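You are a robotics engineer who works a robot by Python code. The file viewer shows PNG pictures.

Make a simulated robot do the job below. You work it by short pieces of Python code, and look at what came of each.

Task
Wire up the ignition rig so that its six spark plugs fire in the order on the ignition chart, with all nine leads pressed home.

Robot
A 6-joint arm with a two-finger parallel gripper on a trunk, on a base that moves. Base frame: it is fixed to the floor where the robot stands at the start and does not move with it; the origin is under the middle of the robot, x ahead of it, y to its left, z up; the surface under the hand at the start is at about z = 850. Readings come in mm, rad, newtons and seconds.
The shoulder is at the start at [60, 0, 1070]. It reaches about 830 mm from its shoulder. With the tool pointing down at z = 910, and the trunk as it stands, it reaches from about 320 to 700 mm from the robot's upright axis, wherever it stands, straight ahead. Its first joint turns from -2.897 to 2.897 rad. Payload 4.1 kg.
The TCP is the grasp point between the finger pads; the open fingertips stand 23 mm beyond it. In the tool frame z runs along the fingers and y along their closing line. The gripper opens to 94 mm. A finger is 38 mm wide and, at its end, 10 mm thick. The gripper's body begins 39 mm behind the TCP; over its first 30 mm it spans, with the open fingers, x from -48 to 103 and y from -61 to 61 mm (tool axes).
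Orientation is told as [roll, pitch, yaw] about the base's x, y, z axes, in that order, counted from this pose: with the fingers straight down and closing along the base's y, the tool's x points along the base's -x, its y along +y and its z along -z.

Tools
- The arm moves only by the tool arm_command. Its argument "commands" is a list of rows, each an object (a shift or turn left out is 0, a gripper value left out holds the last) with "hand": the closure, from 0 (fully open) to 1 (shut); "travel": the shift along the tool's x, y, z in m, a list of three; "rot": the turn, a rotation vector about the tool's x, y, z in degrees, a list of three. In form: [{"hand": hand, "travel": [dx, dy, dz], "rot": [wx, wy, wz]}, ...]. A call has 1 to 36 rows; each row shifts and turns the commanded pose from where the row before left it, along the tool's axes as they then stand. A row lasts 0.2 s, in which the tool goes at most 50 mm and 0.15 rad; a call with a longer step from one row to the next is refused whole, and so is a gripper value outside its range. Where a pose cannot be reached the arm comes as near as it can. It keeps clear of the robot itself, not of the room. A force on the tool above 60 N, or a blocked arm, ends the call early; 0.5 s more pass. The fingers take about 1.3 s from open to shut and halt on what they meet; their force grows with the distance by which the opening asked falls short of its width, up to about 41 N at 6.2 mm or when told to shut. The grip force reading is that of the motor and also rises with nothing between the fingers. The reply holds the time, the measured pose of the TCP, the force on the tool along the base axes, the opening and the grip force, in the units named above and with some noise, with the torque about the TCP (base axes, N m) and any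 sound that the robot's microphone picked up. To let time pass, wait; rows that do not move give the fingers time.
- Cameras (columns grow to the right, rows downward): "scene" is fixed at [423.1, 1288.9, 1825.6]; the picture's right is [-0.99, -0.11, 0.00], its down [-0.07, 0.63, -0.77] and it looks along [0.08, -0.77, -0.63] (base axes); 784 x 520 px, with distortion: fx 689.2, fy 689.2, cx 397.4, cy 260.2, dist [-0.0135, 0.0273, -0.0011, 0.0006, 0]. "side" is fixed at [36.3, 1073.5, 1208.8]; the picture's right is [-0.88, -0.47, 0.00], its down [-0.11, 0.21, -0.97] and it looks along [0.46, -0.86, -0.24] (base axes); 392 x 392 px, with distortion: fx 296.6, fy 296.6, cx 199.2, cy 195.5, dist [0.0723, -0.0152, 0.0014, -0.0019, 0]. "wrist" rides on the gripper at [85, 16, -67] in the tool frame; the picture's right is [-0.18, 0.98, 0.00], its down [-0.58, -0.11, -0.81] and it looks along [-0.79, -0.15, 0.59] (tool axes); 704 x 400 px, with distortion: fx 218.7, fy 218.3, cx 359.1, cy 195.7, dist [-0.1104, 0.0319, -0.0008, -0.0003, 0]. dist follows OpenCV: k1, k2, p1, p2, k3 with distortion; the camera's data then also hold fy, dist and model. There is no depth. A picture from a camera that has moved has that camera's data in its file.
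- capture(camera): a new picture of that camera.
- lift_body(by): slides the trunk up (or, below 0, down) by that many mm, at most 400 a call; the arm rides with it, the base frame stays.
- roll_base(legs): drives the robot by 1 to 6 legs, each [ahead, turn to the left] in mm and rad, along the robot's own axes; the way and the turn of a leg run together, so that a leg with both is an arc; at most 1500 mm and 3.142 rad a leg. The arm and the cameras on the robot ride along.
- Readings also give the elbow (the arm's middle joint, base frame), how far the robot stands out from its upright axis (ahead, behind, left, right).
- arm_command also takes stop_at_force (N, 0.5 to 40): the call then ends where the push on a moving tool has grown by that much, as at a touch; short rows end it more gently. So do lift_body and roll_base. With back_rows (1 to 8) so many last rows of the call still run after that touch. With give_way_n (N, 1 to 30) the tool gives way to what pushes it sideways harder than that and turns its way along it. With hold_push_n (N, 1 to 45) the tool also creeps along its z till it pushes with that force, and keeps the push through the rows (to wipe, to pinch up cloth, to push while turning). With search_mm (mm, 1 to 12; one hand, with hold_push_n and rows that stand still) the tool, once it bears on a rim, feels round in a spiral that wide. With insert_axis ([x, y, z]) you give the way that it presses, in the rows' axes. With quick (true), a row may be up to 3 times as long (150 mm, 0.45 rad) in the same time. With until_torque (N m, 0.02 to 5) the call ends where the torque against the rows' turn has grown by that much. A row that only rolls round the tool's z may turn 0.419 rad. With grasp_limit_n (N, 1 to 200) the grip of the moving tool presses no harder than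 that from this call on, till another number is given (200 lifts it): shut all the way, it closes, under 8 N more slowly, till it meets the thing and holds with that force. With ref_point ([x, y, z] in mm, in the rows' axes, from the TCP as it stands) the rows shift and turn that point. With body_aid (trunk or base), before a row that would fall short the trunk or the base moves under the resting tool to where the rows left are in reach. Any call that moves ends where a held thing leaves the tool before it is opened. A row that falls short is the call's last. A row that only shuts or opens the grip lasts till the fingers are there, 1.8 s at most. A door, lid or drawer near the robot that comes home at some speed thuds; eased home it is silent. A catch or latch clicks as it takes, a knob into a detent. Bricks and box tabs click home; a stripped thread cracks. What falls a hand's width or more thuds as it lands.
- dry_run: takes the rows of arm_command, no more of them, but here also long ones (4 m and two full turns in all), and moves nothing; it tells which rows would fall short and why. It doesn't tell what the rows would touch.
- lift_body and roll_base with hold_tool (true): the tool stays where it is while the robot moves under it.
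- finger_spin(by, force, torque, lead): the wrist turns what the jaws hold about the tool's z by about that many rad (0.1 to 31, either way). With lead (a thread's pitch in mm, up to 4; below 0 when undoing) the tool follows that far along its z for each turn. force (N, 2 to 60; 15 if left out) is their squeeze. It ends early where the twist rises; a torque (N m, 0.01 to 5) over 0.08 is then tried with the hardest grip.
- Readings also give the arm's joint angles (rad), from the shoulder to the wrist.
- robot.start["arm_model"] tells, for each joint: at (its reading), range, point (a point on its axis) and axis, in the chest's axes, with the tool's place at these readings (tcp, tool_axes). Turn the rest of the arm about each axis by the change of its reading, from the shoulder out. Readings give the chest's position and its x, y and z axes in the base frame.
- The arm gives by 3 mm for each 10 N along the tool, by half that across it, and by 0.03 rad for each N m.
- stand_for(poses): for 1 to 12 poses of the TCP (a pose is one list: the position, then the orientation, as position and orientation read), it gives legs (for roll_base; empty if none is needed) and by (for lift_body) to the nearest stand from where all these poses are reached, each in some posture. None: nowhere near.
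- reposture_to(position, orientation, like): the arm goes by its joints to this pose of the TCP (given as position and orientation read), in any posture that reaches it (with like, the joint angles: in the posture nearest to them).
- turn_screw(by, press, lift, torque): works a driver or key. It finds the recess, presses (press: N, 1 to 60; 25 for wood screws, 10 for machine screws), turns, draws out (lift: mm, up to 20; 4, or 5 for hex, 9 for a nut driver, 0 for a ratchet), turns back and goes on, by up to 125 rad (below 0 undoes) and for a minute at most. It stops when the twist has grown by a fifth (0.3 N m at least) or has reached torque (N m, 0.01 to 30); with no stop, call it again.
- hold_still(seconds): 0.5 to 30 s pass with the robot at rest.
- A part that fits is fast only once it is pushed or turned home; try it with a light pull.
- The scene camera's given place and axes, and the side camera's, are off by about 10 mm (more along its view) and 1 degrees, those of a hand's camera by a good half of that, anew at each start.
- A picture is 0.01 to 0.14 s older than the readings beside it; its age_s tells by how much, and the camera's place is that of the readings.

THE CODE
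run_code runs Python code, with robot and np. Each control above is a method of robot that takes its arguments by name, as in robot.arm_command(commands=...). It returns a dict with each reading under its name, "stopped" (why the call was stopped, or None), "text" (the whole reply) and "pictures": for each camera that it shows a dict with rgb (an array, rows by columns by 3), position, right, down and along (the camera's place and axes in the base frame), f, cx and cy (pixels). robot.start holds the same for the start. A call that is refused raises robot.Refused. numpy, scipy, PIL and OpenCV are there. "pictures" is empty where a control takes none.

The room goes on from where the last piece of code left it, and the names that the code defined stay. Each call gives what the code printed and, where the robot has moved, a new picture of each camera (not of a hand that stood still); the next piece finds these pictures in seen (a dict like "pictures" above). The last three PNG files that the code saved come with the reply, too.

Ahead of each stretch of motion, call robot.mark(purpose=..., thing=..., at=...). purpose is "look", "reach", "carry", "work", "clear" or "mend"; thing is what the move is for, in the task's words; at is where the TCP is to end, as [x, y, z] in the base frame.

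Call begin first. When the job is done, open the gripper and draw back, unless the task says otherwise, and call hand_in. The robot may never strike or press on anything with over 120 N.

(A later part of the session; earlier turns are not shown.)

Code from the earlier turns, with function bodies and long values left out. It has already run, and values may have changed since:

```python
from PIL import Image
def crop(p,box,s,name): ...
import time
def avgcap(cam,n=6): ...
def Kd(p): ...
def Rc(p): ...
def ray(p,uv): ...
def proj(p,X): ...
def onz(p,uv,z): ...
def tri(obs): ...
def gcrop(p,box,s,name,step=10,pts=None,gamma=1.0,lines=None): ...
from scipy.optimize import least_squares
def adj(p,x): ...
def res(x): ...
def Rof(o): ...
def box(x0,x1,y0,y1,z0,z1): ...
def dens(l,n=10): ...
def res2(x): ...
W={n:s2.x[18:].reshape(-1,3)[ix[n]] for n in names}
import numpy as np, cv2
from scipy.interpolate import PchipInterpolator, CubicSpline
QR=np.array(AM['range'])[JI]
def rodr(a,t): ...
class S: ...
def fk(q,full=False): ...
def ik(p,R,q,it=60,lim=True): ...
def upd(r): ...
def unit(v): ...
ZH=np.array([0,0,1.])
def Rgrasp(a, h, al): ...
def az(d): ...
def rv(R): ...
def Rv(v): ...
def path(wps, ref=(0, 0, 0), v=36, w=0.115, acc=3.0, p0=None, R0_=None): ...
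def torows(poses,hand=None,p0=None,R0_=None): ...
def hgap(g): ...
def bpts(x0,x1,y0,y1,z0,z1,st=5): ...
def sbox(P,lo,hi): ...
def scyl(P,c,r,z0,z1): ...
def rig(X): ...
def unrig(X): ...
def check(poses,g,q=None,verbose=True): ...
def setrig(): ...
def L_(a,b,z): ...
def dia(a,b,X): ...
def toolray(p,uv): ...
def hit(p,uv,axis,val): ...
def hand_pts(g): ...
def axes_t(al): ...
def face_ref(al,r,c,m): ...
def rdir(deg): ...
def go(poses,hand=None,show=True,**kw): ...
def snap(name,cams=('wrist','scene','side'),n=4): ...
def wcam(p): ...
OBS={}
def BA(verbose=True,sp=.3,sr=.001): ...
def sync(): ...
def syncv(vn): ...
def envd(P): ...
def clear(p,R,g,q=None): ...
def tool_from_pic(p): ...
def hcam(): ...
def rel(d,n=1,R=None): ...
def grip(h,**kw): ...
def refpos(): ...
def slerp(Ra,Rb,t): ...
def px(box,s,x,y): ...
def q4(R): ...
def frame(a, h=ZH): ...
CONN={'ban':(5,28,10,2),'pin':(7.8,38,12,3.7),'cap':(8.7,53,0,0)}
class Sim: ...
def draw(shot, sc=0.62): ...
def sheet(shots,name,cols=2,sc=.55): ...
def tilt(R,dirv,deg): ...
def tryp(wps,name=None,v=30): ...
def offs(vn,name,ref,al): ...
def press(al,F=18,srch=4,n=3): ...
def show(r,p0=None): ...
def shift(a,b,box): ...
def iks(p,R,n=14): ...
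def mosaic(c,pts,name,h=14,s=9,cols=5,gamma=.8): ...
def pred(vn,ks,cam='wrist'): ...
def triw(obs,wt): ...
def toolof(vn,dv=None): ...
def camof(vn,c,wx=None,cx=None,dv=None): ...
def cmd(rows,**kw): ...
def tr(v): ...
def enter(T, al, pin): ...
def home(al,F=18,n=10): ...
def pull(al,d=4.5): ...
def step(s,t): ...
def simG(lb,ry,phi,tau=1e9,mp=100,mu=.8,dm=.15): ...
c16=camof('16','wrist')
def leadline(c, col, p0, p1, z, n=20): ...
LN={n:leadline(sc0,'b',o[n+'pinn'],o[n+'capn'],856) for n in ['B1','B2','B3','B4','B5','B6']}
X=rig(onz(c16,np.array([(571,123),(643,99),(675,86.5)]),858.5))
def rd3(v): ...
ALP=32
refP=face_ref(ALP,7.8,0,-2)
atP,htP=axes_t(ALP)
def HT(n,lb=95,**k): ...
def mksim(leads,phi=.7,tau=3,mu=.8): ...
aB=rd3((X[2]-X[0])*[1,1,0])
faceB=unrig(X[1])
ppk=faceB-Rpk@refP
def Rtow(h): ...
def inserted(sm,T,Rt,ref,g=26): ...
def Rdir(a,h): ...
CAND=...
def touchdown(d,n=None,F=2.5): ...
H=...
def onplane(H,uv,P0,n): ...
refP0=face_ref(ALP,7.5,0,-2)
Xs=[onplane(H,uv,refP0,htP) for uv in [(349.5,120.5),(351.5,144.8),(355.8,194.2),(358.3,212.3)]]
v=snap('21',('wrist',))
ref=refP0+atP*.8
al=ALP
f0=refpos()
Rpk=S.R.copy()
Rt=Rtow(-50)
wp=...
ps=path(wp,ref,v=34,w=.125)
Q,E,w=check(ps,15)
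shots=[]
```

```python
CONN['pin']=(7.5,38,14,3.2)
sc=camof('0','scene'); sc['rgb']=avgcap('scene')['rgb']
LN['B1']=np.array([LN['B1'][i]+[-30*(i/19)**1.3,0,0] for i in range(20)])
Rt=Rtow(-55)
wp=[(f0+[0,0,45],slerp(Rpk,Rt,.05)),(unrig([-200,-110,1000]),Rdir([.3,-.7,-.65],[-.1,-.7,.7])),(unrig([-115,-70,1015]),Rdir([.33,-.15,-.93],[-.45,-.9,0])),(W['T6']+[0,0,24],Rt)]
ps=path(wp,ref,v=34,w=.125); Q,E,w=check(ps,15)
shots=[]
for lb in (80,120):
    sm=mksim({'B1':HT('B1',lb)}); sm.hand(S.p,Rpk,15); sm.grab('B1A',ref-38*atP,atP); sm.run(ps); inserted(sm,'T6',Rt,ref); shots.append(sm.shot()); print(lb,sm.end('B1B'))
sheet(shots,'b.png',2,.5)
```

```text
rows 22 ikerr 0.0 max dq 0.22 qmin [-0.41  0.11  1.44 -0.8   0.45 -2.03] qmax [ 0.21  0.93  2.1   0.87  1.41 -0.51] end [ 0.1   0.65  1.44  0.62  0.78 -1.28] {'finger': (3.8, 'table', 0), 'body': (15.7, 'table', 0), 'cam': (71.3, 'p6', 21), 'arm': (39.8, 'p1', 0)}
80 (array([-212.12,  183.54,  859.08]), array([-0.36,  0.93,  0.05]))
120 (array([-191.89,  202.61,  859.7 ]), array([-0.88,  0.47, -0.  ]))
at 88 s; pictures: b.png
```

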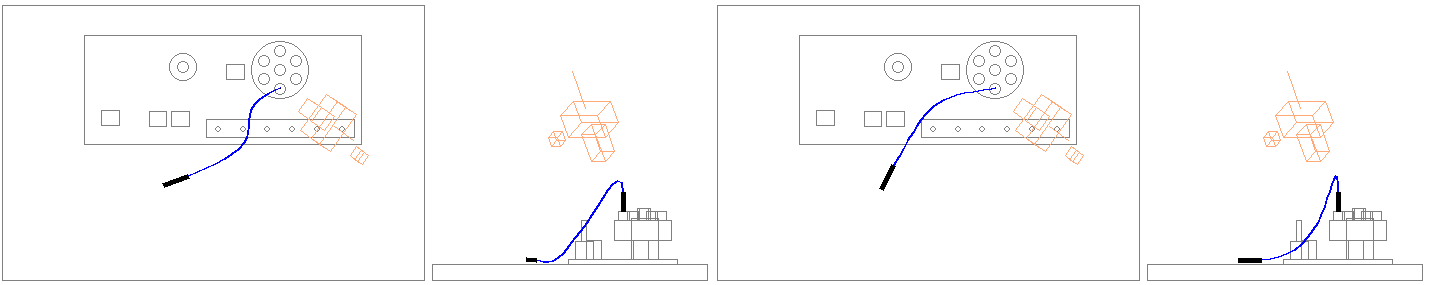

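```python
robot.mark(purpose='carry',thing='blue lead',at=(W['T6']-Rt@ref).tolist())
HIST={'B1':dict(p0=S.p.copy(),R0=S.R.copy(),ps=ps,ref=ref.copy())}
r=go(ps); v=snap('22',n=6); c=camof('22','wrist'); H=hcam()
gcrop(c,(230,70,490,220),5,'a.png',pts=np.r_[proj(c,np.array([W[k] for k in ['T1','T2','T3','T4','T5','T6','TC']])),proj(H,np.array([ref,ref+14*atP]))],gamma=.7)
```

```text
t 93.2 p [ 652.6   17.9 1010.8] err [-0.02 -0.87  1.37] [-0.08 -0.12 -0.24] F [-0.3  0.1 -1. ] M [-0.06, 0.0, -0.01] gap 14.2 gf 40.9 q [ 0.1   0.65  1.44  0.63  0.78 -1.28] cz 1069.6 | None ["joints allow a turn about the tool's z of: [4.189, -1.745]"]
at 97 s; pictures: scene, wrist, side, a.png
```

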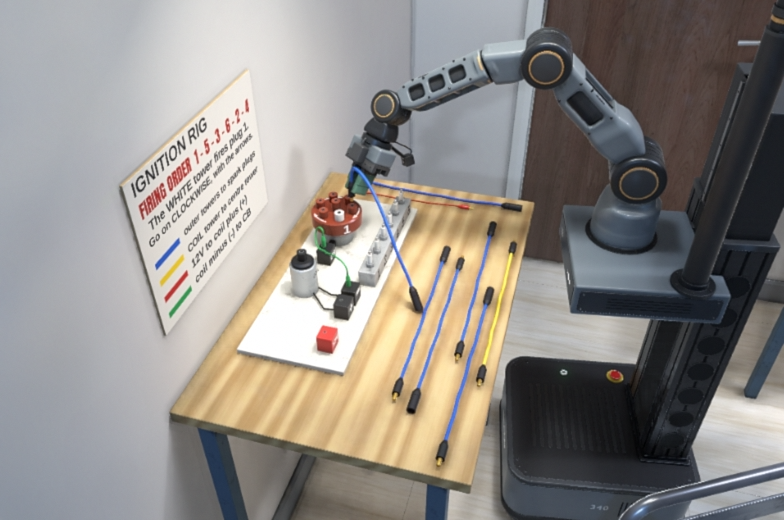

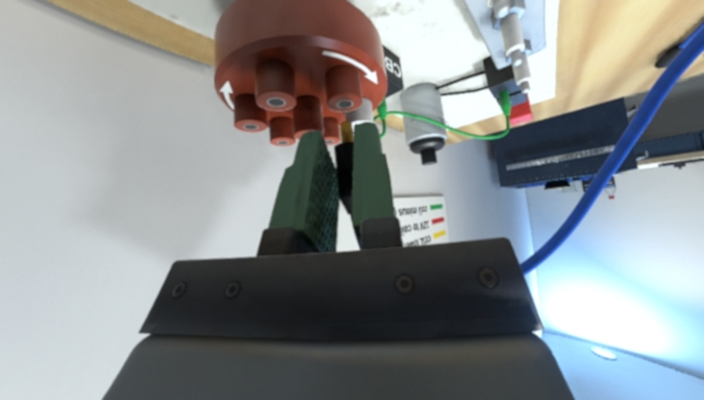

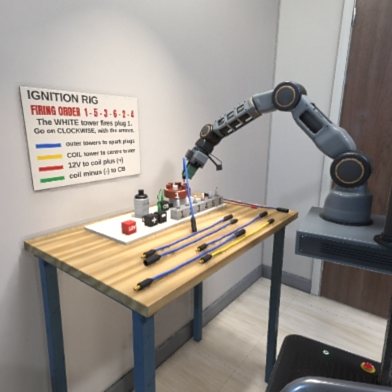

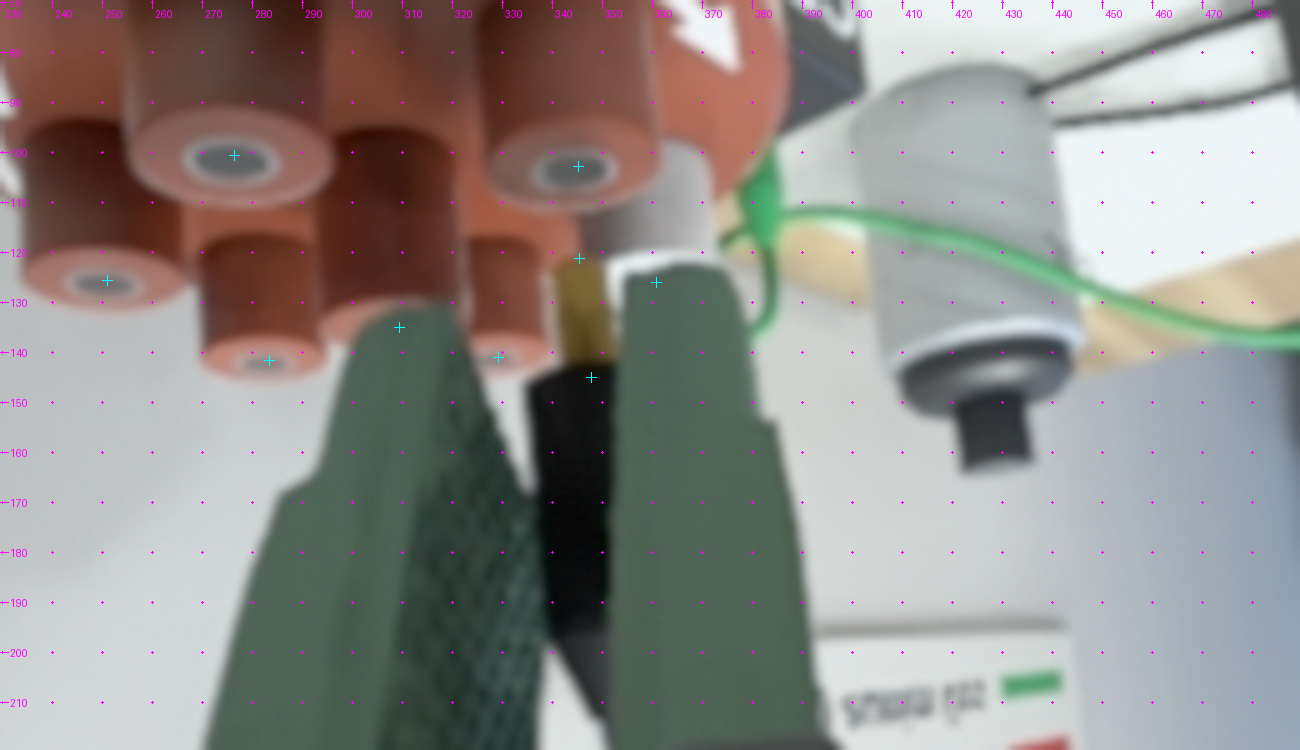

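```python
OBS[('22','wrist')]={'T6':(344.2,103.7,.3),'T5':(275.7,102,.3),'T4':(250.5,126.4,.4),'T3':(282.3,141.8,.5),'T2':(328.3,141.5,.8),'coil':(429,163,.8)}
def locfit(vn,sp=1.5,sr=.003):
    o=OBS[(vn,'wrist')]; X=np.array([W[n] for n in o]); U=np.array([o[n][:2] for n in o]); sg=np.array([[o[n][2] if len(o[n])>2 else .6] for n in o])
    f=lambda d:np.r_[((proj(camof(vn,'wrist',dv={vn:d}),X)-U)/sg).ravel(),d/([sp]*3+[sr]*3)]
    s=least_squares(f,np.zeros(6),x_scale=[1,1,1,.002,.002,.002]); S.dv[vn]=s.x; print('dv',s.x*[1,1,1,57.3,57.3,57.3],'res',np.round(s.fun[:-6]*np.repeat(sg,2),1).tolist())
t0=time.time(); BA(False,sp=1.1,sr=.003); print(time.time()-t0); locfit('22')
T=offs('22','T6',ref,al)
robot.mark(purpose='work',thing='blue lead',at=(W['T6']-Rt@ref).tolist())
r=enter(T,al,14)
if S.left<10: r=home(al,F=20,n=14)
```

```text
cost 105.2 n 778 wx [ 5.53 -1.76 10.7  -0.28  0.12  0.05] cam in tool [ 76.32  20.85 -58.96]
21.030864715576172
dv [-0.67  0.05 -0.15  0.07 -0.02  0.02] res [-0.0, 0.1, -0.0, -0.1, -0.1, -0.1, 0.3, 0.3, -0.1, -0.1, 0.1, 0.2]
T6 along 25.20  toward hand -1.07  y 0.08 | tool(fit)-reading [-0.67  0.05 -0.15]
t 99.7 moved [  0.39   0.07 -14.1 ] F [-0.53  0.72  0.5 ] M [-0.05 -0.01  0.  ] gap 14.2 ["stopped in row 8: the force on the tool changed by as much as was asked; the commanded pose now lies on the row's line, as far along as the tool got"]
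left to home 11.1
at 100 s; pictures: scene, wrist, side
```

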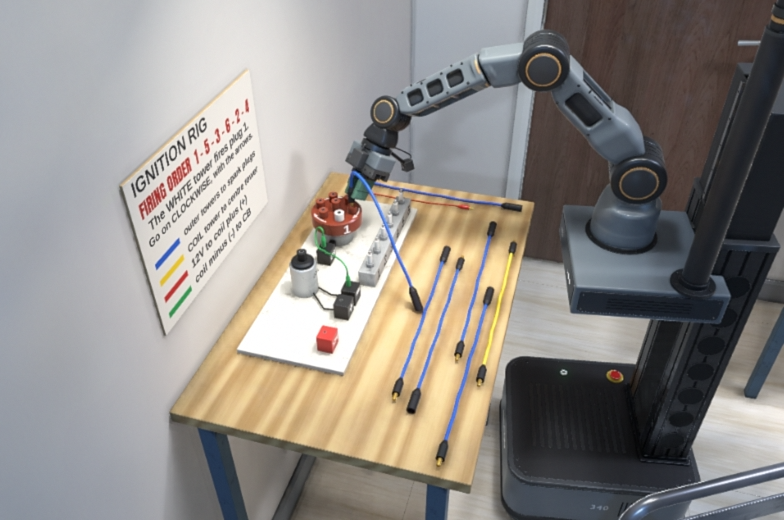

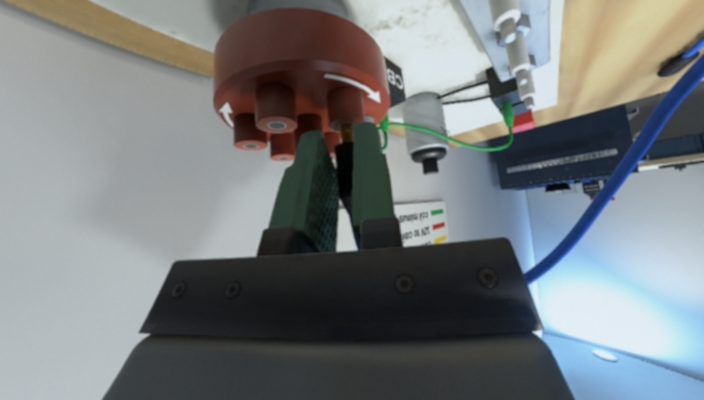

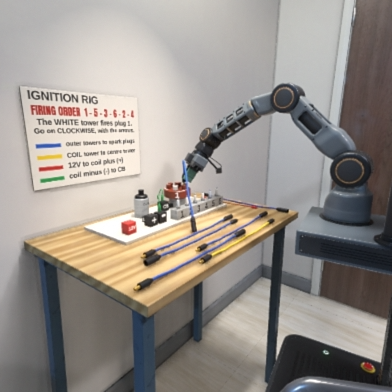

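```python
pre=S.p.copy(); r=press(al,F=26,srch=3); print('left',S.left-(S.p-pre)@(S.R@atP))
v=snap('23',('wrist',)); gcrop(v['wrist'],(290,90,410,220),6,'a.png',gamma=.5)
```

```text
moved [ -0.59  -0.71 -12.2 ] F [-3.8  -1.54  3.6 ] M [0.01, 0.09, 0.06] gap 14.2 t 102.7
mean force: [-1.44, -0.02, 10.25]
joints allow a turn about the tool's z of: [4.363, -1.571]
the tool went since the first touch: [-0.2, -0.8, -12.2]
heard: snap
stopped in row 3: it sank and bears again, or is held from two sides; the commanded pose is now the measured one
left -1.0419233774457872
at 103 s; pictures: scene, wrist, side, a.png
```

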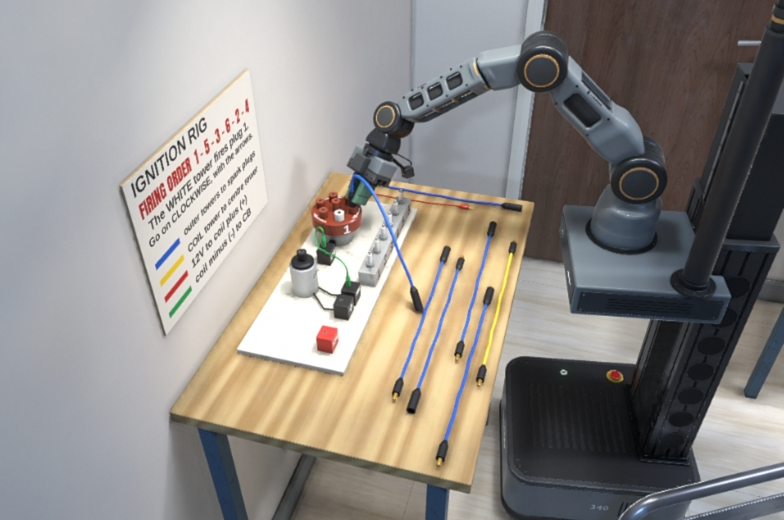

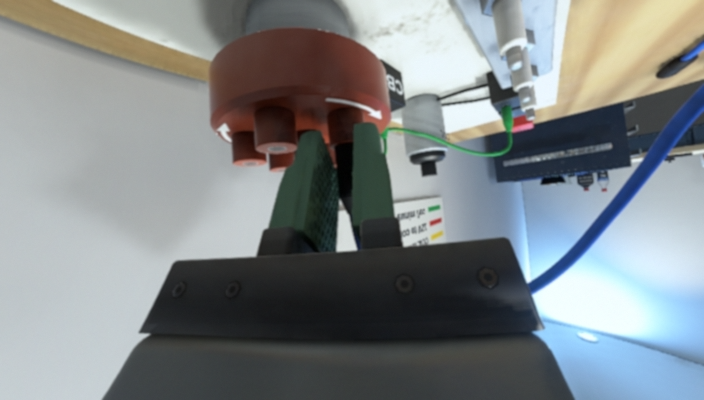

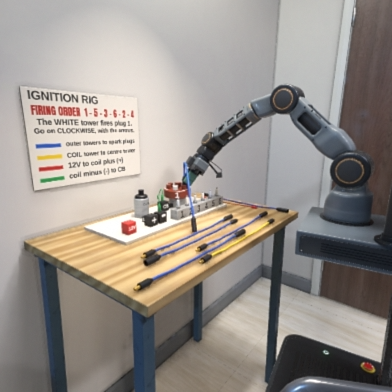

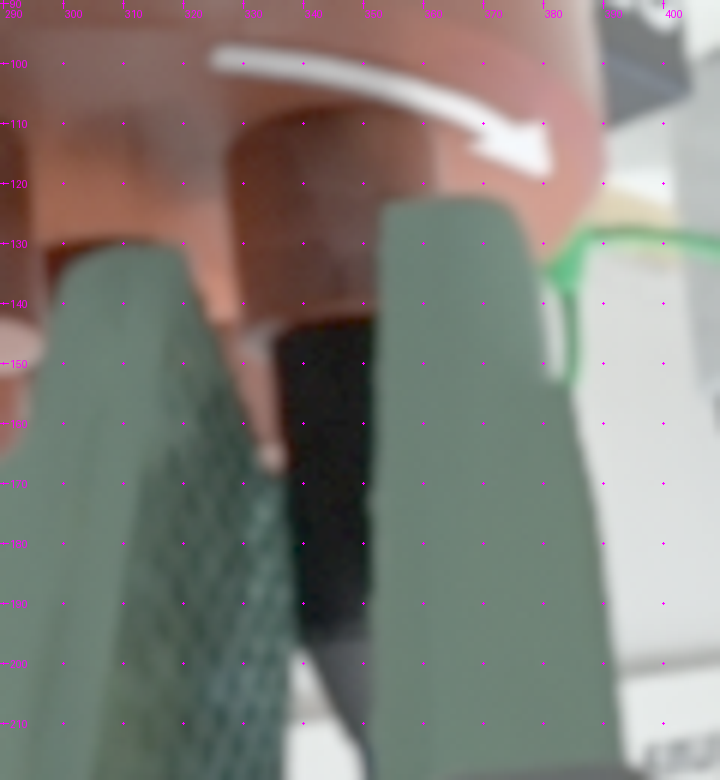

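```python
r=pull(al,4.5); S.done.add('T6')
v=snap('24',n=6); sc=camof('24','scene'); sd=camof('24','side'); c=camof('24','wrist')
gcrop(sc,(395,270,440,320),14,'a.png',step=5); gcrop(sd,(180,208,208,240),20,'b.png',step=5)
def sil(c,col):
    img=c['rgb'].astype(float); return {'b':(img[...,2]-img[...,0]>55)&(img[...,2]-img[...,1]>35),'y':(img[...,1]-img[...,2]>110)&(img[...,0]-img[...,1]<40)}[col]
shots=[]; LNs=[]
h=HIST['B1']
for lb,phi in [(120,.7),(150,.7),(180,.7),(130,.4)]:
    sm=mksim({'B1':HT('B1',lb)},phi=phi); sm.hand(h['p0'],h['R0'],15); sm.grab('B1A',ref-38*atP,atP); sm.run(h['ps']); sm.step(4); sm.run([(W['T6']+[0,0,z]-Rt@ref,Rt) for z in (18,14,10,6,2,0)]); sm.step(5); print(lb,phi,sm.end('B1B')); LNs.append(unrig(sm.line('B1')[0]))
a=gcrop(sc,(330,150,450,320),5,None,step=0,lines=[proj(sc,L) for L in LNs]); b=gcrop(sd,(165,145,225,245),8.5,None,step=0,lines=[proj(sd,L) for L in LNs])
def hcat(ims,name):
    o=Image.new('RGB',(sum(i.width for i in ims),max(i.height for i in ims))); x=0
    for i in ims: o.paste(i,(x,0)); x+=i.width
    o.save(name)
hcat([a,b],'c.png')
```

```text
t 103.5 moved [0.3  0.05 0.1 ] F [-3.53  0.53 -3.8 ] M [-0.08  0.18  0.08] gap 14.2 ['mean force: [-3.98, 0.22, -4.23]']
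120 0.7 (array([-190.82,  203.15,  859.69]), array([-0.9 ,  0.43,  0.  ]))
150 0.7 (array([-198.25,  188.58,  874.23]), array([-0.91,  0.26, -0.31]))
180 0.7 (array([-103.13,  260.42,  930.2 ]), array([-0.34,  0.52, -0.78]))
130 0.4 (array([-208.94,  197.44,  881.13]), array([-0.81,  0.37, -0.46]))
at 104 s; pictures: scene, wrist, side, a.png, b.png, c.png
```

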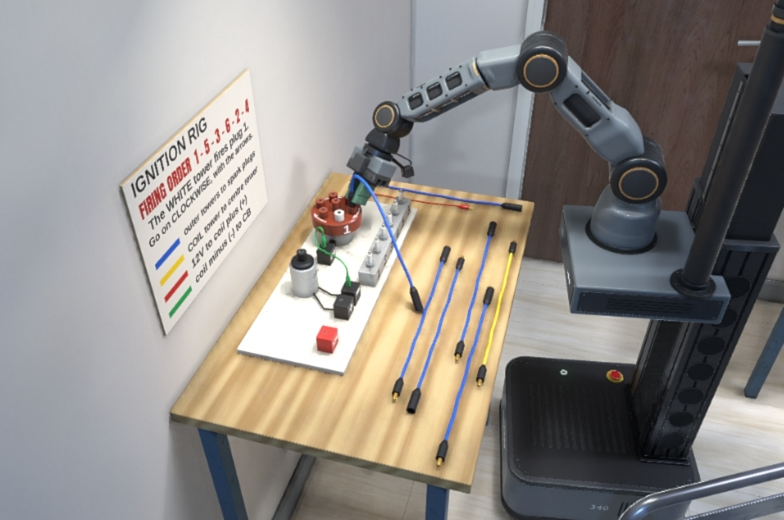

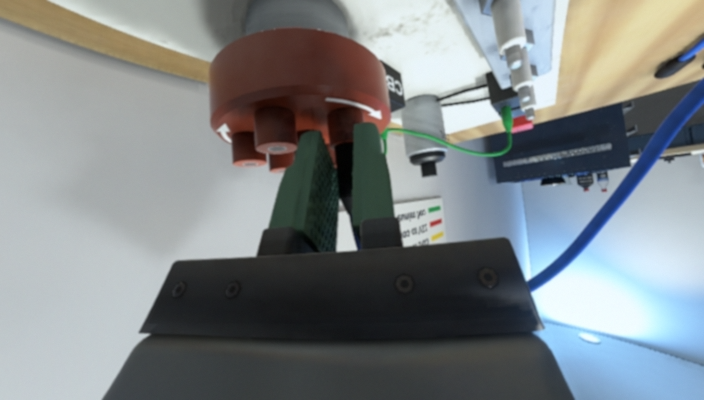

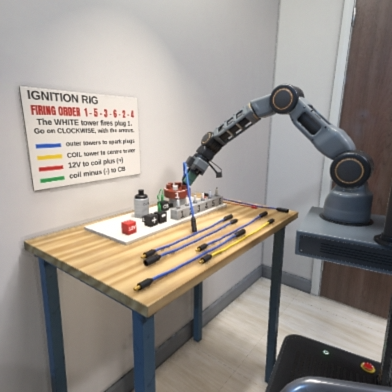

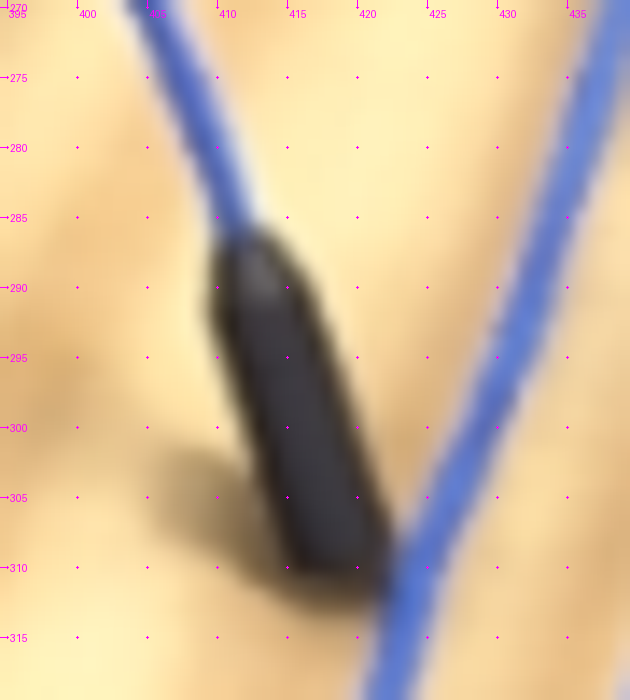

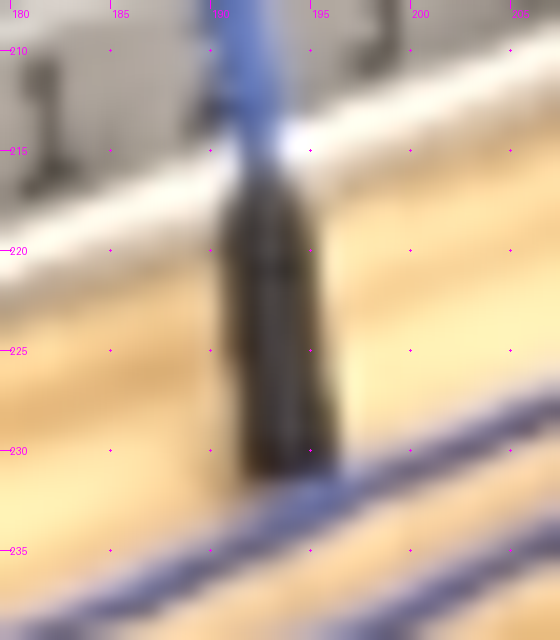

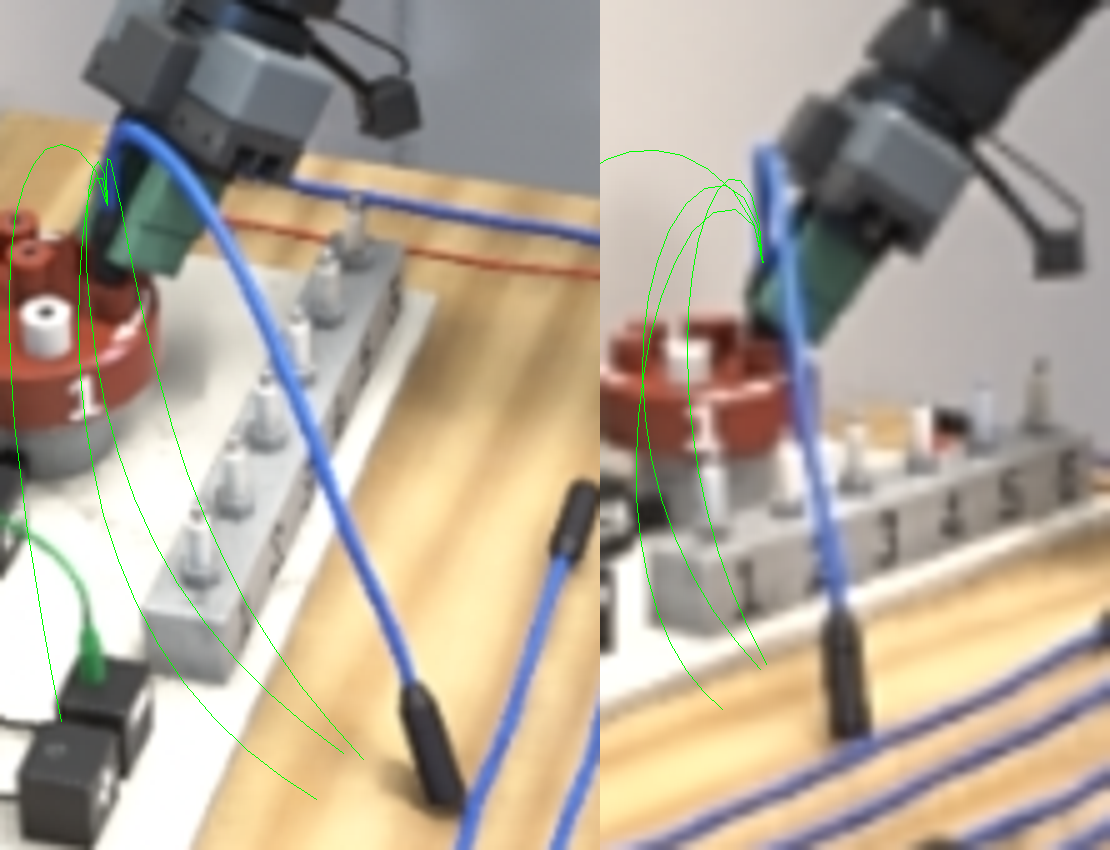

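```python
nC,e1=tri([(sc,(411.8,286)),(sd,(192.5,216.3))]); mC,e2=tri([(sc,(418.8,309.7)),(sd,(194,231.3))]); print(rig(nC),rig(mC),np.linalg.norm(nC-mC),unit(mC-nC)@S.Rr,e1,e2)
print('apex',rig(tri([(sc,(356,176)),(sd,(184.5,162))])[0]))
LNs=[]
for lb,phi,mp,tau in [(115,0,60,3),(130,0,60,3),(130,.25,40,3),(150,.3,100,3),(140,.7,40,30)]:
    sm=mksim({'B1':HT('B1',lb,mp=mp)},phi=phi,tau=tau); sm.hand(h['p0'],h['R0'],15); sm.grab('B1A',ref-38*atP,atP); sm.run(h['ps']); sm.step(4); sm.run([(W['T6']+[0,0,z]-Rt@ref,Rt) for z in (18,14,10,6,2,0)]); sm.step(4); P=sm.line('B1')[0]; print(lb,phi,mp,sm.end('B1B'),P[P[:,2].argmax()]); LNs.append(unrig(P))
a=gcrop(sc,(330,150,450,320),4,None,step=0,lines=[proj(sc,L) for L in LNs]); b=gcrop(sd,(165,145,225,245),6.8,None,step=0,lines=[proj(sd,L) for L in LNs]); hcat([a,b],'c.png')
```

```text
[-220.27  165.83  898.25] [-241.09  183.97  854.06] 52.104282449180246 [-0.4   0.35 -0.85] [array([-0.2,  0.2]), array([ 0.2, -0.1])] [array([ 0., -0.]), array([-0.,  0.])]
apex [ -61.5    24.87 1053.6 ]
115 0 60 (array([-231.53,  187.1 ,  888.21]), array([-0.57,  0.55, -0.62])) [ -74.47   35.39 1046.71]
130 0 60 (array([-239.96,  164.35,  895.33]), array([-0.5 ,  0.4 , -0.77])) [ -90.05   42.45 1053.46]
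130 0.25 40 (array([-235.22,  177.22,  891.43]), array([-0.62,  0.39, -0.69])) [ -84.75   51.1  1049.37]
150 0.3 100 (array([-229.68,  165.3 ,  897.59]), array([-0.49,  0.3 , -0.82])) [ -83.78   46.3  1056.78]
140 0.7 40 (array([-235.43,  163.73,  896.54]), array([-0.53,  0.29, -0.8 ])) [ -83.46   48.31 1054.87]
at 104 s; pictures: c.png
```

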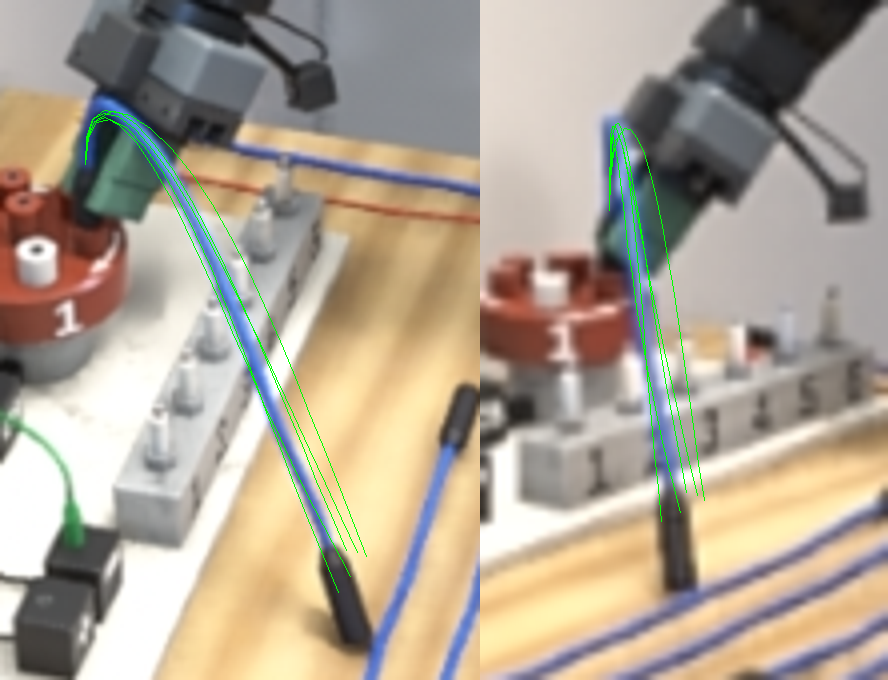

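```python
HTP=dict(lb=150,mp=100); PHI=.3
ALC=55; atC,htC=axes_t(ALC)
def capref(al,m=10,z0=12):
    at,ht=axes_t(al); C=np.array([[19,0,23],[-19,0,23.]]); P=np.array([0,0,z0]); return P+at*((C@at).max()+m-P@at)
refC=capref(ALC); print(refC)
aC=unit(mC-nC)
Rc_=Rgrasp(aC,rdir(30),ALC); pc=mC-Rc_@refC; print('tool z',Rc_[:,2]@S.Rr,clear(pc,Rc_,40),iks(pc,Rc_), 'lowest',min((x@Rc_.T+pc)[:,2].min() for x in hand_pts(40).values()))
for hd in (0,-15):
    R_=Rgrasp(-ZH,rdir(hd),ALC); p_=W['p4']-[0,0,31]-R_@refC; print(clear(p_,R_,17),iks(p_,R_))
def cabledist(ps,g,lines):
    out=[]
    Pn=np.concatenate([np.concatenate([np.linspace(L[i],L[i+1],4) for i in range(len(L)-1)]) for L in lines])
    from scipy.spatial import cKDTree
    t=cKDTree(Pn); Hp=np.concatenate(list(hand_pts(g).values())+[bpts(-40,40,-40,40,-215,-150,15)])
    return [int(t.query(Hp@R.T+p)[0].min()-3.7) for p,R in ps]
sync(); pre=pc-Rc_[:,2]*48
wp=[(S.p-S.R[:,2]*40+rdir(-55)*15,S.R),(unrig([-215,-15,1030]),slerp(S.R,Rc_,.45)),(unrig([-262,130,985]),slerp(S.R,Rc_,.9)),(pre,Rc_)]
ps=[(S.p,S.R)]*2+path(wp,v=36,w=.13); Q,E,w=check(ps,30); cd=cabledist(ps,36,[LNs[3]]); print(cd)
if E<1 and min(x[0] for x in w.values())>1 and min(cd[6:])>5:
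    robot.mark(purpose='reach',thing='blue lead',at=pc.tolist())
    r=go(ps,[hgap(26)]*6+[hgap(42)]*(len(ps)-6)); v=snap('25'); c=camof('25','wrist')
    gcrop(c,(270,40,450,220),5,'a.png',pts=proj(c,np.array([mC,nC])),gamma=.7)
    sc=camof('25','scene'); sd=camof('25','side'); hcat([gcrop(sc,(395,270,440,320),10,None,step=5,pts=proj(sc,np.array([mC,nC]))),gcrop(sd,(180,208,208,240),16,None,step=5,pts=proj(sd,np.array([mC,nC])))],'b.png')
```

```text
[26.11  0.   30.28]
tool z [ 0.4  -0.11 -0.91] [(9.4, 'finger', 'table'), (60.9, 'body', 'table'), (57.0, 'cam', 'table')] [array([-0.61,  0.67,  1.8 , -0.72,  0.57,  1.93]), array([-0.61,  0.67,  1.8 ,  2.42, -0.57, -1.22])] lowest 859.9439137754441
[(3.0, 'finger', 'p4'), (49.1, 'body', 'p4'), (43.9, 'cam', 'table')] [array([-0.12,  0.5 ,  2.14, -2.63,  0.49,  2.85]), array([-0.12,  0.5 ,  2.14,  0.51, -0.49, -0.29])]
[(3.0, 'finger', 'p4'), (38.6, 'body', 'p5'), (43.9, 'cam', 'table')] [array([-0.01,  0.49,  2.16, -0.15, -0.47,  0.09])]
rows 20 ikerr 0.0 max dq 0.50 qmin [-0.65  0.09  1.47 -0.65  0.3  -1.44] qmax [0.17 0.69 2.22 0.76 0.78 1.87] end [-0.65  0.55  1.84 -0.65  0.65  1.87] {'finger': (-0.5, 'T5', 0), 'body': (39.9, 'T6boot', 0), 'cam': (41.2, 'p6', 0), 'arm': (131.6, 'p6', 0)}
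[12, 12, 13, 12, 30, 48, 69, 86, 92, 94, 92, 82, 70, 57, 44, 35, 30, 22, 20, 16]
at 104 s; pictures: none, as the robot has not moved
```

```python
def ik3(p,ref,qw,q):
    q=np.r_[q[:3],qw]
    for k in range(20):
        pp,R,ax,pt=fk(q,True); x=pp+R@ref; e=p-x
        if np.linalg.norm(e)<.01: break
        J=np.cross(ax[:3],x-pt[:3]).T; d=np.linalg.solve(J.T@J+np.eye(3),J.T@e); q[:3]+=d*min(1,.3/np.abs(d).max())
    return q,np.linalg.norm(e)
def hpath(wps,ref=(0,0,0),v=36,w=.13,wj=.2,acc=2.5,p0=None,R0_=None,q0=None):
    # wps: (pos of ref, R or None or fraction[, q guess]); position runs in space, the wrist in its joints
    ref=np.array(ref,float); p0=S.cmdp if p0 is None else p0; Ra=S.cmdR if R0_ is None else R0_; q=ik(p0,Ra,S.q if q0 is None else q0)[0]
    P=np.array([p0+Ra@ref]+[np.array(x[0],float) for x in wps]); Qw=[q[3:].copy()]; qs=q.copy()
    for x in wps:
        if isinstance(x[1],np.ndarray) and x[1].ndim==2:
            q,e=ik(np.array(x[0])-x[1]@ref,x[1],x[2] if len(x)>2 else q,100); Qw.append(q[3:].copy())
            if e>.5: print('waypoint out of reach',e)
        else: Qw.append(x[1])
    for i,x in enumerate(Qw):
        if np.ndim(x)==0:
            a=max(j for j in range(i) if np.ndim(Qw[j]) and (j==0 or np.ndim(wps[j-1][1]))); b=min(j for j in range(i,len(Qw)) if np.ndim(Qw[j])); Qw[i]=Qw[a]+(Qw[b]-Qw[a])*x
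    Qw=np.array(Qw); d=[max(np.linalg.norm(P[i+1]-P[i])/v,np.abs(Qw[i+1]-Qw[i]).max()/wj,1e-3)**.75 for i in range(len(wps))]
    t=np.r_[0,np.cumsum(d)]; tt=np.linspace(0,t[-1],160); fp=PchipInterpolator(t,P); fq=PchipInterpolator(t,Qw)
    def samp(ts):
        q=qs.copy(); o=[]; Q=[]
        for x in ts:
            q,e=ik3(fp(x),ref,fq(x),q); pp,R=fk(q); o.append((fp(x)-R@ref,R)); Q.append(q.copy())
        return o,np.array(Q)
    o,Q=samp(tt)
    ds=np.array([max(np.linalg.norm(o[i+1][0]-o[i][0])/v,np.linalg.norm(rv(o[i][1].T@o[i+1][1]))/w,np.abs(Q[i+1]-Q[i]).max()/wj)+1e-9 for i in range(len(o)-1)])
    s=np.r_[0,np.cumsum(ds)]; n=1
    while True:
        k=np.arange(n)+.5; sp=np.minimum(1,np.minimum(k,n-k)/acc)
        if sp.sum()>=s[-1]: break
        n+=1
    o,Q=samp(np.interp(np.cumsum(sp)/sp.sum()*s[-1],s,tt)); S.Qplan=Q
    return o
def check2(ps,g):
    Q=S.Qplan; Q=np.r_[np.repeat(Q[:1],len(ps)-len(Q),0),Q]; worst={}
    for i,(p,R) in enumerate(ps):
        for d,k,en in clear(p,R,g[i] if isinstance(g,(list,np.ndarray)) else g,Q[i]):
            if k not in worst or d<worst[k][0]: worst[k]=(d,en,i)
    lim=np.minimum(Q-QR[:,0],QR[:,1]-Q).min(); E=max(np.linalg.norm(fk(q)[0]-p) for q,(p,R) in zip(S.Qplan,ps[-len(S.Qplan):]))
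    print('rows',len(ps),'err %.1f'%E,'limit margin %.2f'%lim,'j6',Q[:,4].min().round(2),Q[:,4].max().round(2),'end',Q[-1],worst)
    return E<1 and lim>.03 and min(x[0] for x in worst.values())>.5
wp=[(S.p-S.R[:,2]*40+rdir(-55)*15,S.R),(unrig([-215,-15,1030]),.4),(unrig([-270,125,985]),.88),(pre,Rc_,iks(pre,Rc_)[0])]
ps=[(S.p,S.R)]*2+hpath(wp); gs=[23]*6+[42]*(len(ps)-6); ok=check2(ps,gs); cd=cabledist(ps,36,[LNs[3]]); print(cd)
if ok and min(cd[6:])>5:
    robot.mark(purpose='reach',thing='blue lead',at=pc.tolist())
    r=go(ps,[hgap(g) for g in gs]); v=snap('25'); c=camof('25','wrist')
    gcrop(c,(270,40,450,220),5,'a.png',pts=proj(c,np.array([mC,nC])),gamma=.7)
    sc=camof('25','scene'); sd=camof('25','side'); hcat([gcrop(sc,(395,270,440,320),10,None,step=5,pts=proj(sc,np.array([mC,nC]))),gcrop(sd,(180,208,208,240),16,None,step=5,pts=proj(sd,np.array([mC,nC])))],'b.png')
```

```text
rows 24 err 0.0 limit margin 0.53 j6 0.65 0.78 end [-0.65  0.55  1.84 -0.65  0.65  1.87] {'finger': (1.8, 'T6boot', 2), 'body': (39.9, 'T6boot', 0), 'cam': (41.2, 'p6', 0), 'arm': (136.0, 'p6', 0)}
[12, 12, 13, 15, 36, 53, 69, 86, 91, 95, 97, 96, 92, 86, 79, 72, 64, 55, 47, 41, 35, 22, 20, 16]
t 109.6 p [487.5 246.7 935.9] err [2.48 1.15 0.24] [ 0.03 -0.35  0.02] F [0.7 0.1 0.2] M [-0.01, -0.02, 0.02] gap 42.7 gf 0.0 q [-0.65  0.56  1.83 -0.66  0.65  1.88] cz 1069.6 | None ["joints allow a turn about the tool's z of: [1.047, -4.887]"]
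at 110 s; pictures: scene, wrist, side, a.png, b.png
```

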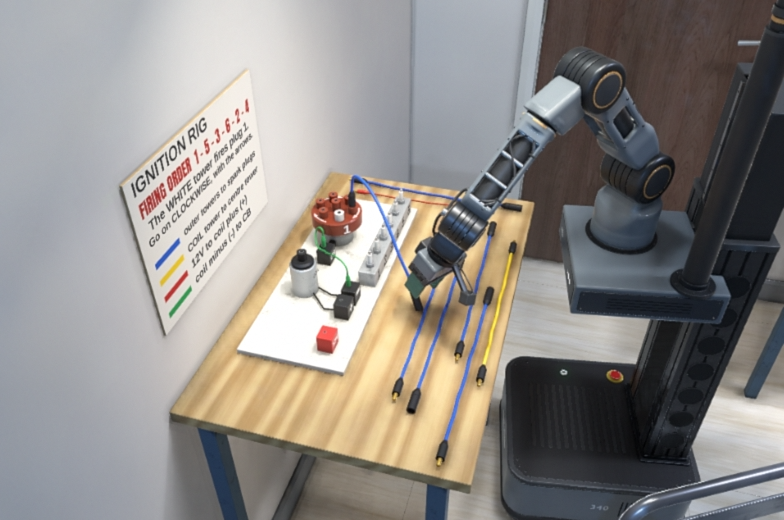

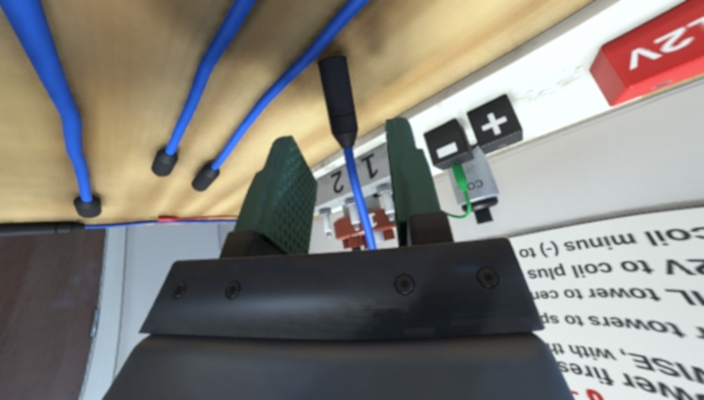

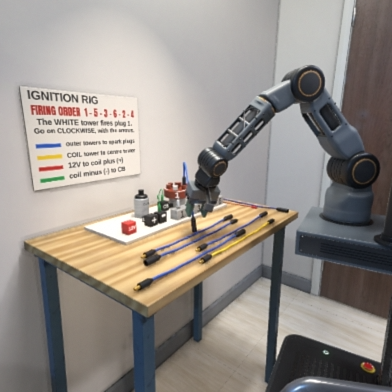

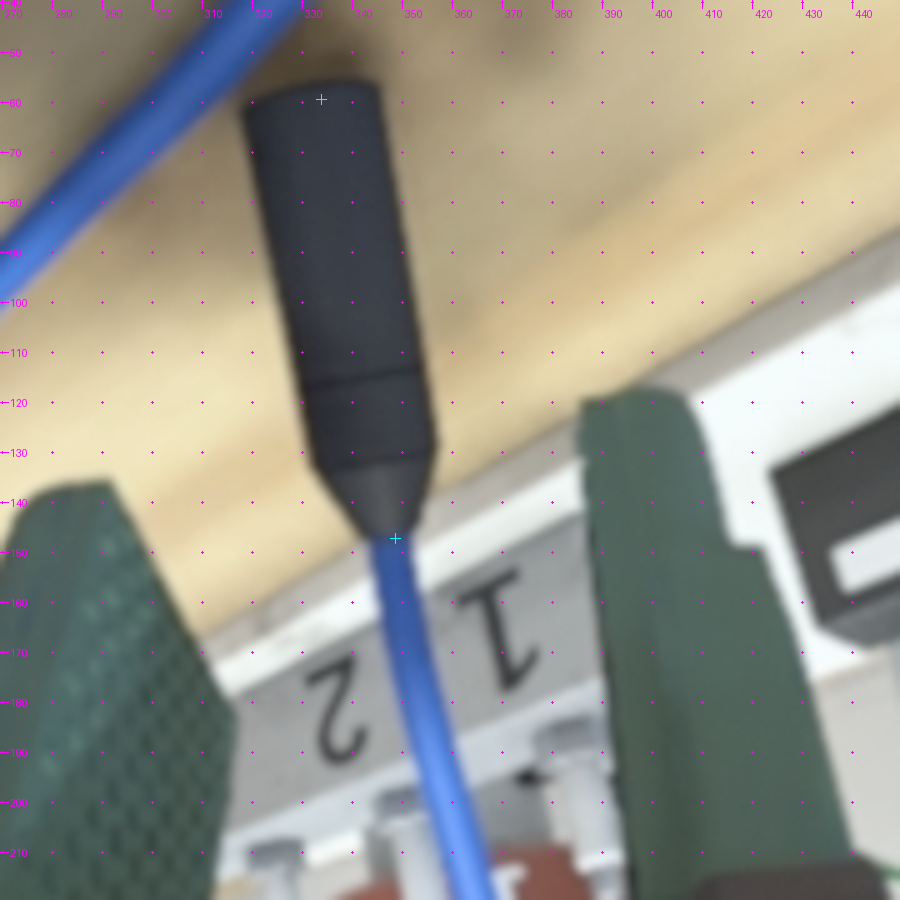

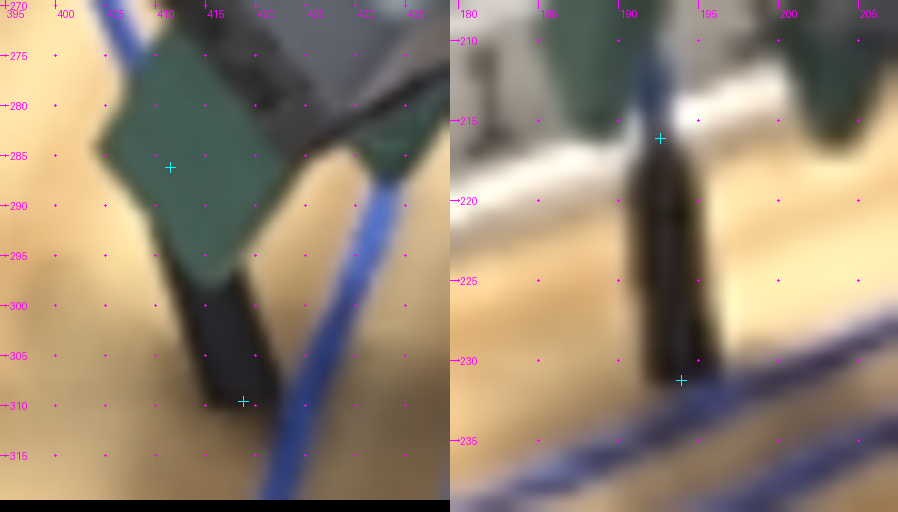

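```python
sc24=camof('24','scene'); sd24=camof('24','side')
mC,e1=triw([(sc24,(418.8,309.7)),(sd24,(194,231.3)),(c,(331.7,59.3))],(.5,.5,.6)); nC,e2=triw([(sc24,(411.8,286)),(sd24,(192.5,216.3)),(c,(347.5,147))],(.5,.5,.6)); print(e1,e2,np.linalg.norm(mC-nC))
aC=unit(mC-nC); Rc_=Rgrasp(aC,rdir(30),ALC); pc=mC-Rc_@refC; sync()
ps=path([(pc,Rc_)],v=18,acc=1.5); r=go(ps,hgap(32)); v=snap('26',('wrist',)); H=hcam()
gcrop(v['wrist'],(290,70,420,240),6,'a.png',pts=proj(H,np.array([refC,refC-52*atC])),gamma=.6)
```

```text
[[0.1, -0.0], [0.2, 0.3], [0.1, 0.1]] [[-0.1, 0.2], [0.3, -0.0], [0.0, 0.0]] 52.57446580569688
t 111.1 p [501.6 236.  892.6] err [-1.39 -0.56  1.77] [ 0.36 -0.19 -0.48] F [ 0.2 -0.4  0.8] M [0.01, -0.03, -0.02] gap 32.4 gf 0.0 q [-0.62  0.67  1.8  -0.74  0.59  1.95] cz 1069.6 | None ["joints allow a turn about the tool's z of: [1.047, -4.887]"]
at 111 s; pictures: scene, wrist, side, a.png
```

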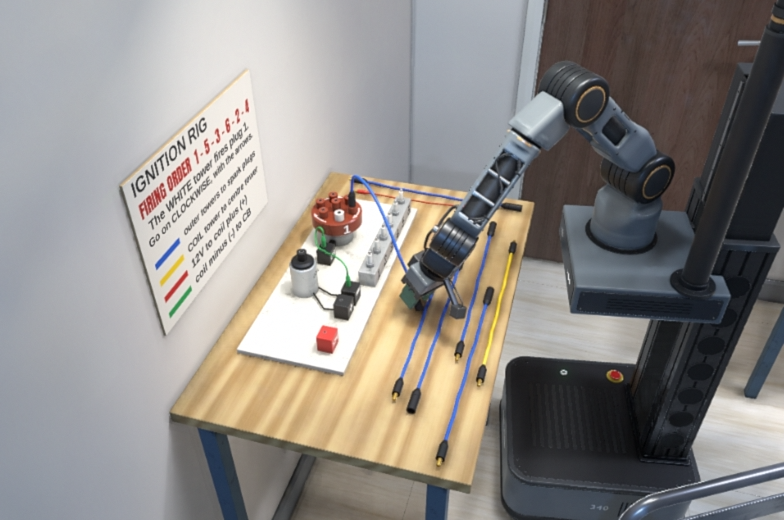

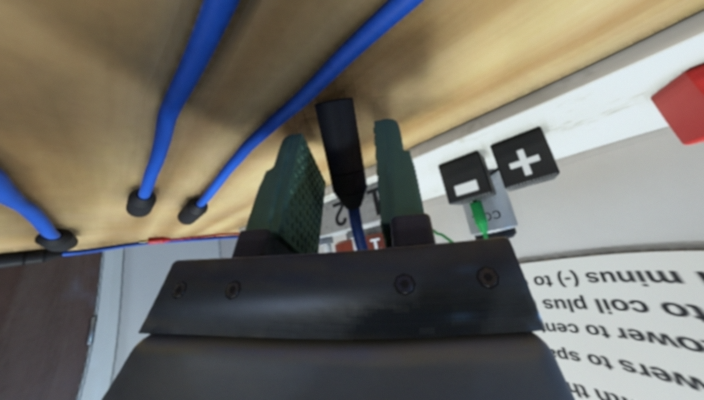

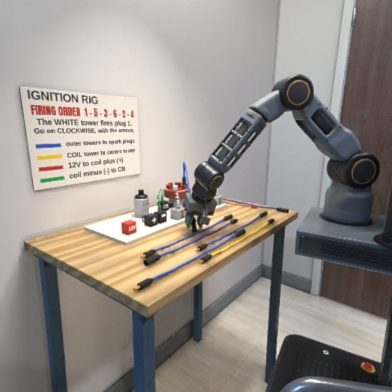

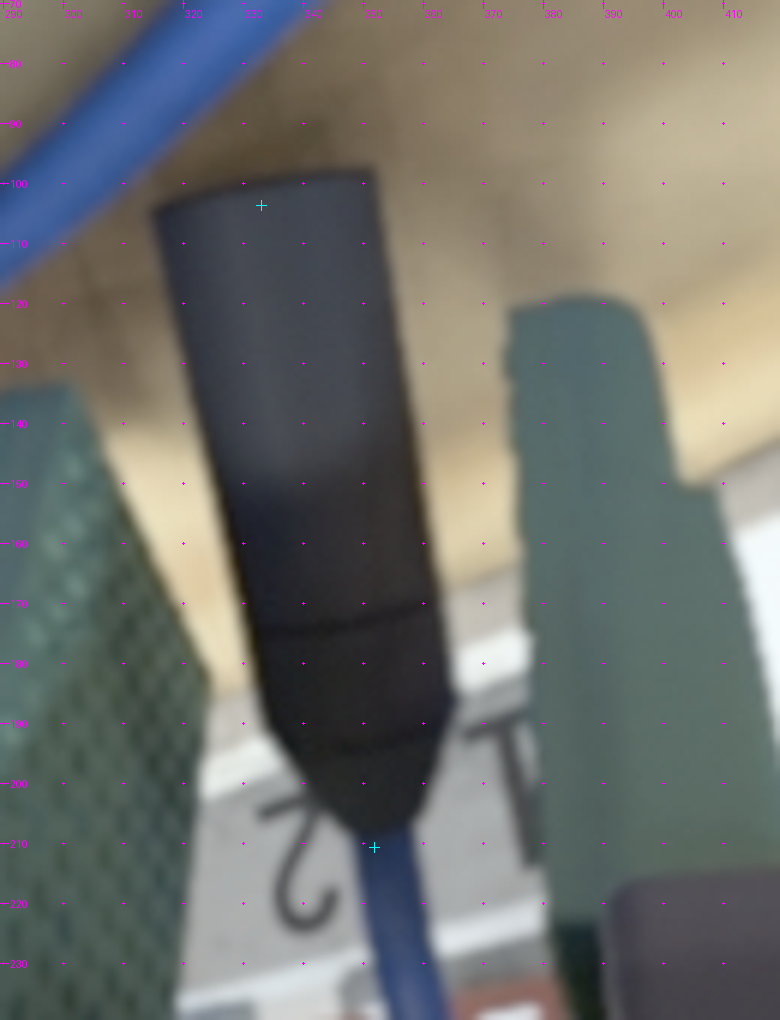

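```python
def corners(c,m,a,r,L):
    o=[]
    for s_ in (0,L):
        P=m-a*s_; d=P-c['position']; n=unit(np.cross(a,d)); n*=np.sign(n@c['right']); dp=np.linalg.norm(np.cross(a,d)); k=r/dp; dn=unit(d-a*(d@a))
        o+=[P+r*(-n*np.sqrt(1-k*k)-dn*k),P+r*(n*np.sqrt(1-k*k)-dn*k)]
    return proj(c,np.array(o))
def fitcyl(obs,m0,a0,r0,L0,free=False,pts=(),prior=(5,.1)):
    b1=unit(np.cross(a0,[.3,.5,.8])); b2=np.cross(a0,b1)
    def un(x): return m0+x[:3],unit(a0+b1*x[3]+b2*x[4]),r0+x[5],L0+x[6]
    def f(x):
        m,a,r,L=un(x); o=[]
        for c,U in obs:
            U=np.array([u if u is not None else (np.nan,np.nan) for u in U],float); o+=list(np.nan_to_num((corners(c,m,a,r,L)-U)/[.35,.7]).ravel())
        for c,s_,uv,sg in pts: o+=list((proj(c,m-a*s_)-uv)/sg)
        return np.r_[o,x[:3]/prior[0],x[3:5]/prior[1],x[5:]/([.5,2] if free else [.02,.1])]
    s=least_squares(f,np.zeros(7),x_scale=[1,1,1,.02,.02,.1,1]); print('fit rms %.2f'%np.sqrt((s.fun**2).mean())); return un(s.x)
U26=[(315,104.7),(352,97.3),(333.5,190.3),(365.3,186)]; U25=[(318,62.5),(345.3,56.3),(332,133.3),(357.3,129)]
m,a,rC,LC=fitcyl([(camof('26','wrist'),U26),(camof('25','wrist'),U25)],mC,aC,8.7,43,True,[(sc24,0,(418.8,309.7),.6),(sd24,0,(194,231.3),.6),(sc24,52.5,(411.8,286),.6),(sd24,52.5,(192.5,216.3),.6)])
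p,R=toolof('26'); print('r',rC,'L',LC,'mouth in tool',(m-p)@R,'axis',a@R,np.degrees(np.arctan2((a@R)[0],(a@R)[2])))
mt,at_=(m-p)@R,a@R
r=grip(1.0); v=snap('27',('wrist',))
gcrop(v['wrist'],(290,70,420,240),6,'a.png',pts=corners(H,mt*[1,0,1],unit(at_*[1,0,1]),rC,LC),gamma=.6)
```

```text
fit rms 1.11
r 8.335011751975433 L 42.434634690734654 mouth in tool [26.14  0.27 32.53] axis [0.85 0.   0.52] 58.60086982068199
gap 16.2 gf 40.9 F [ 1.1 -0.9  0.2] p [501.6 236.2 892.6] None []
at 112 s; pictures: scene, wrist, side, a.png
```

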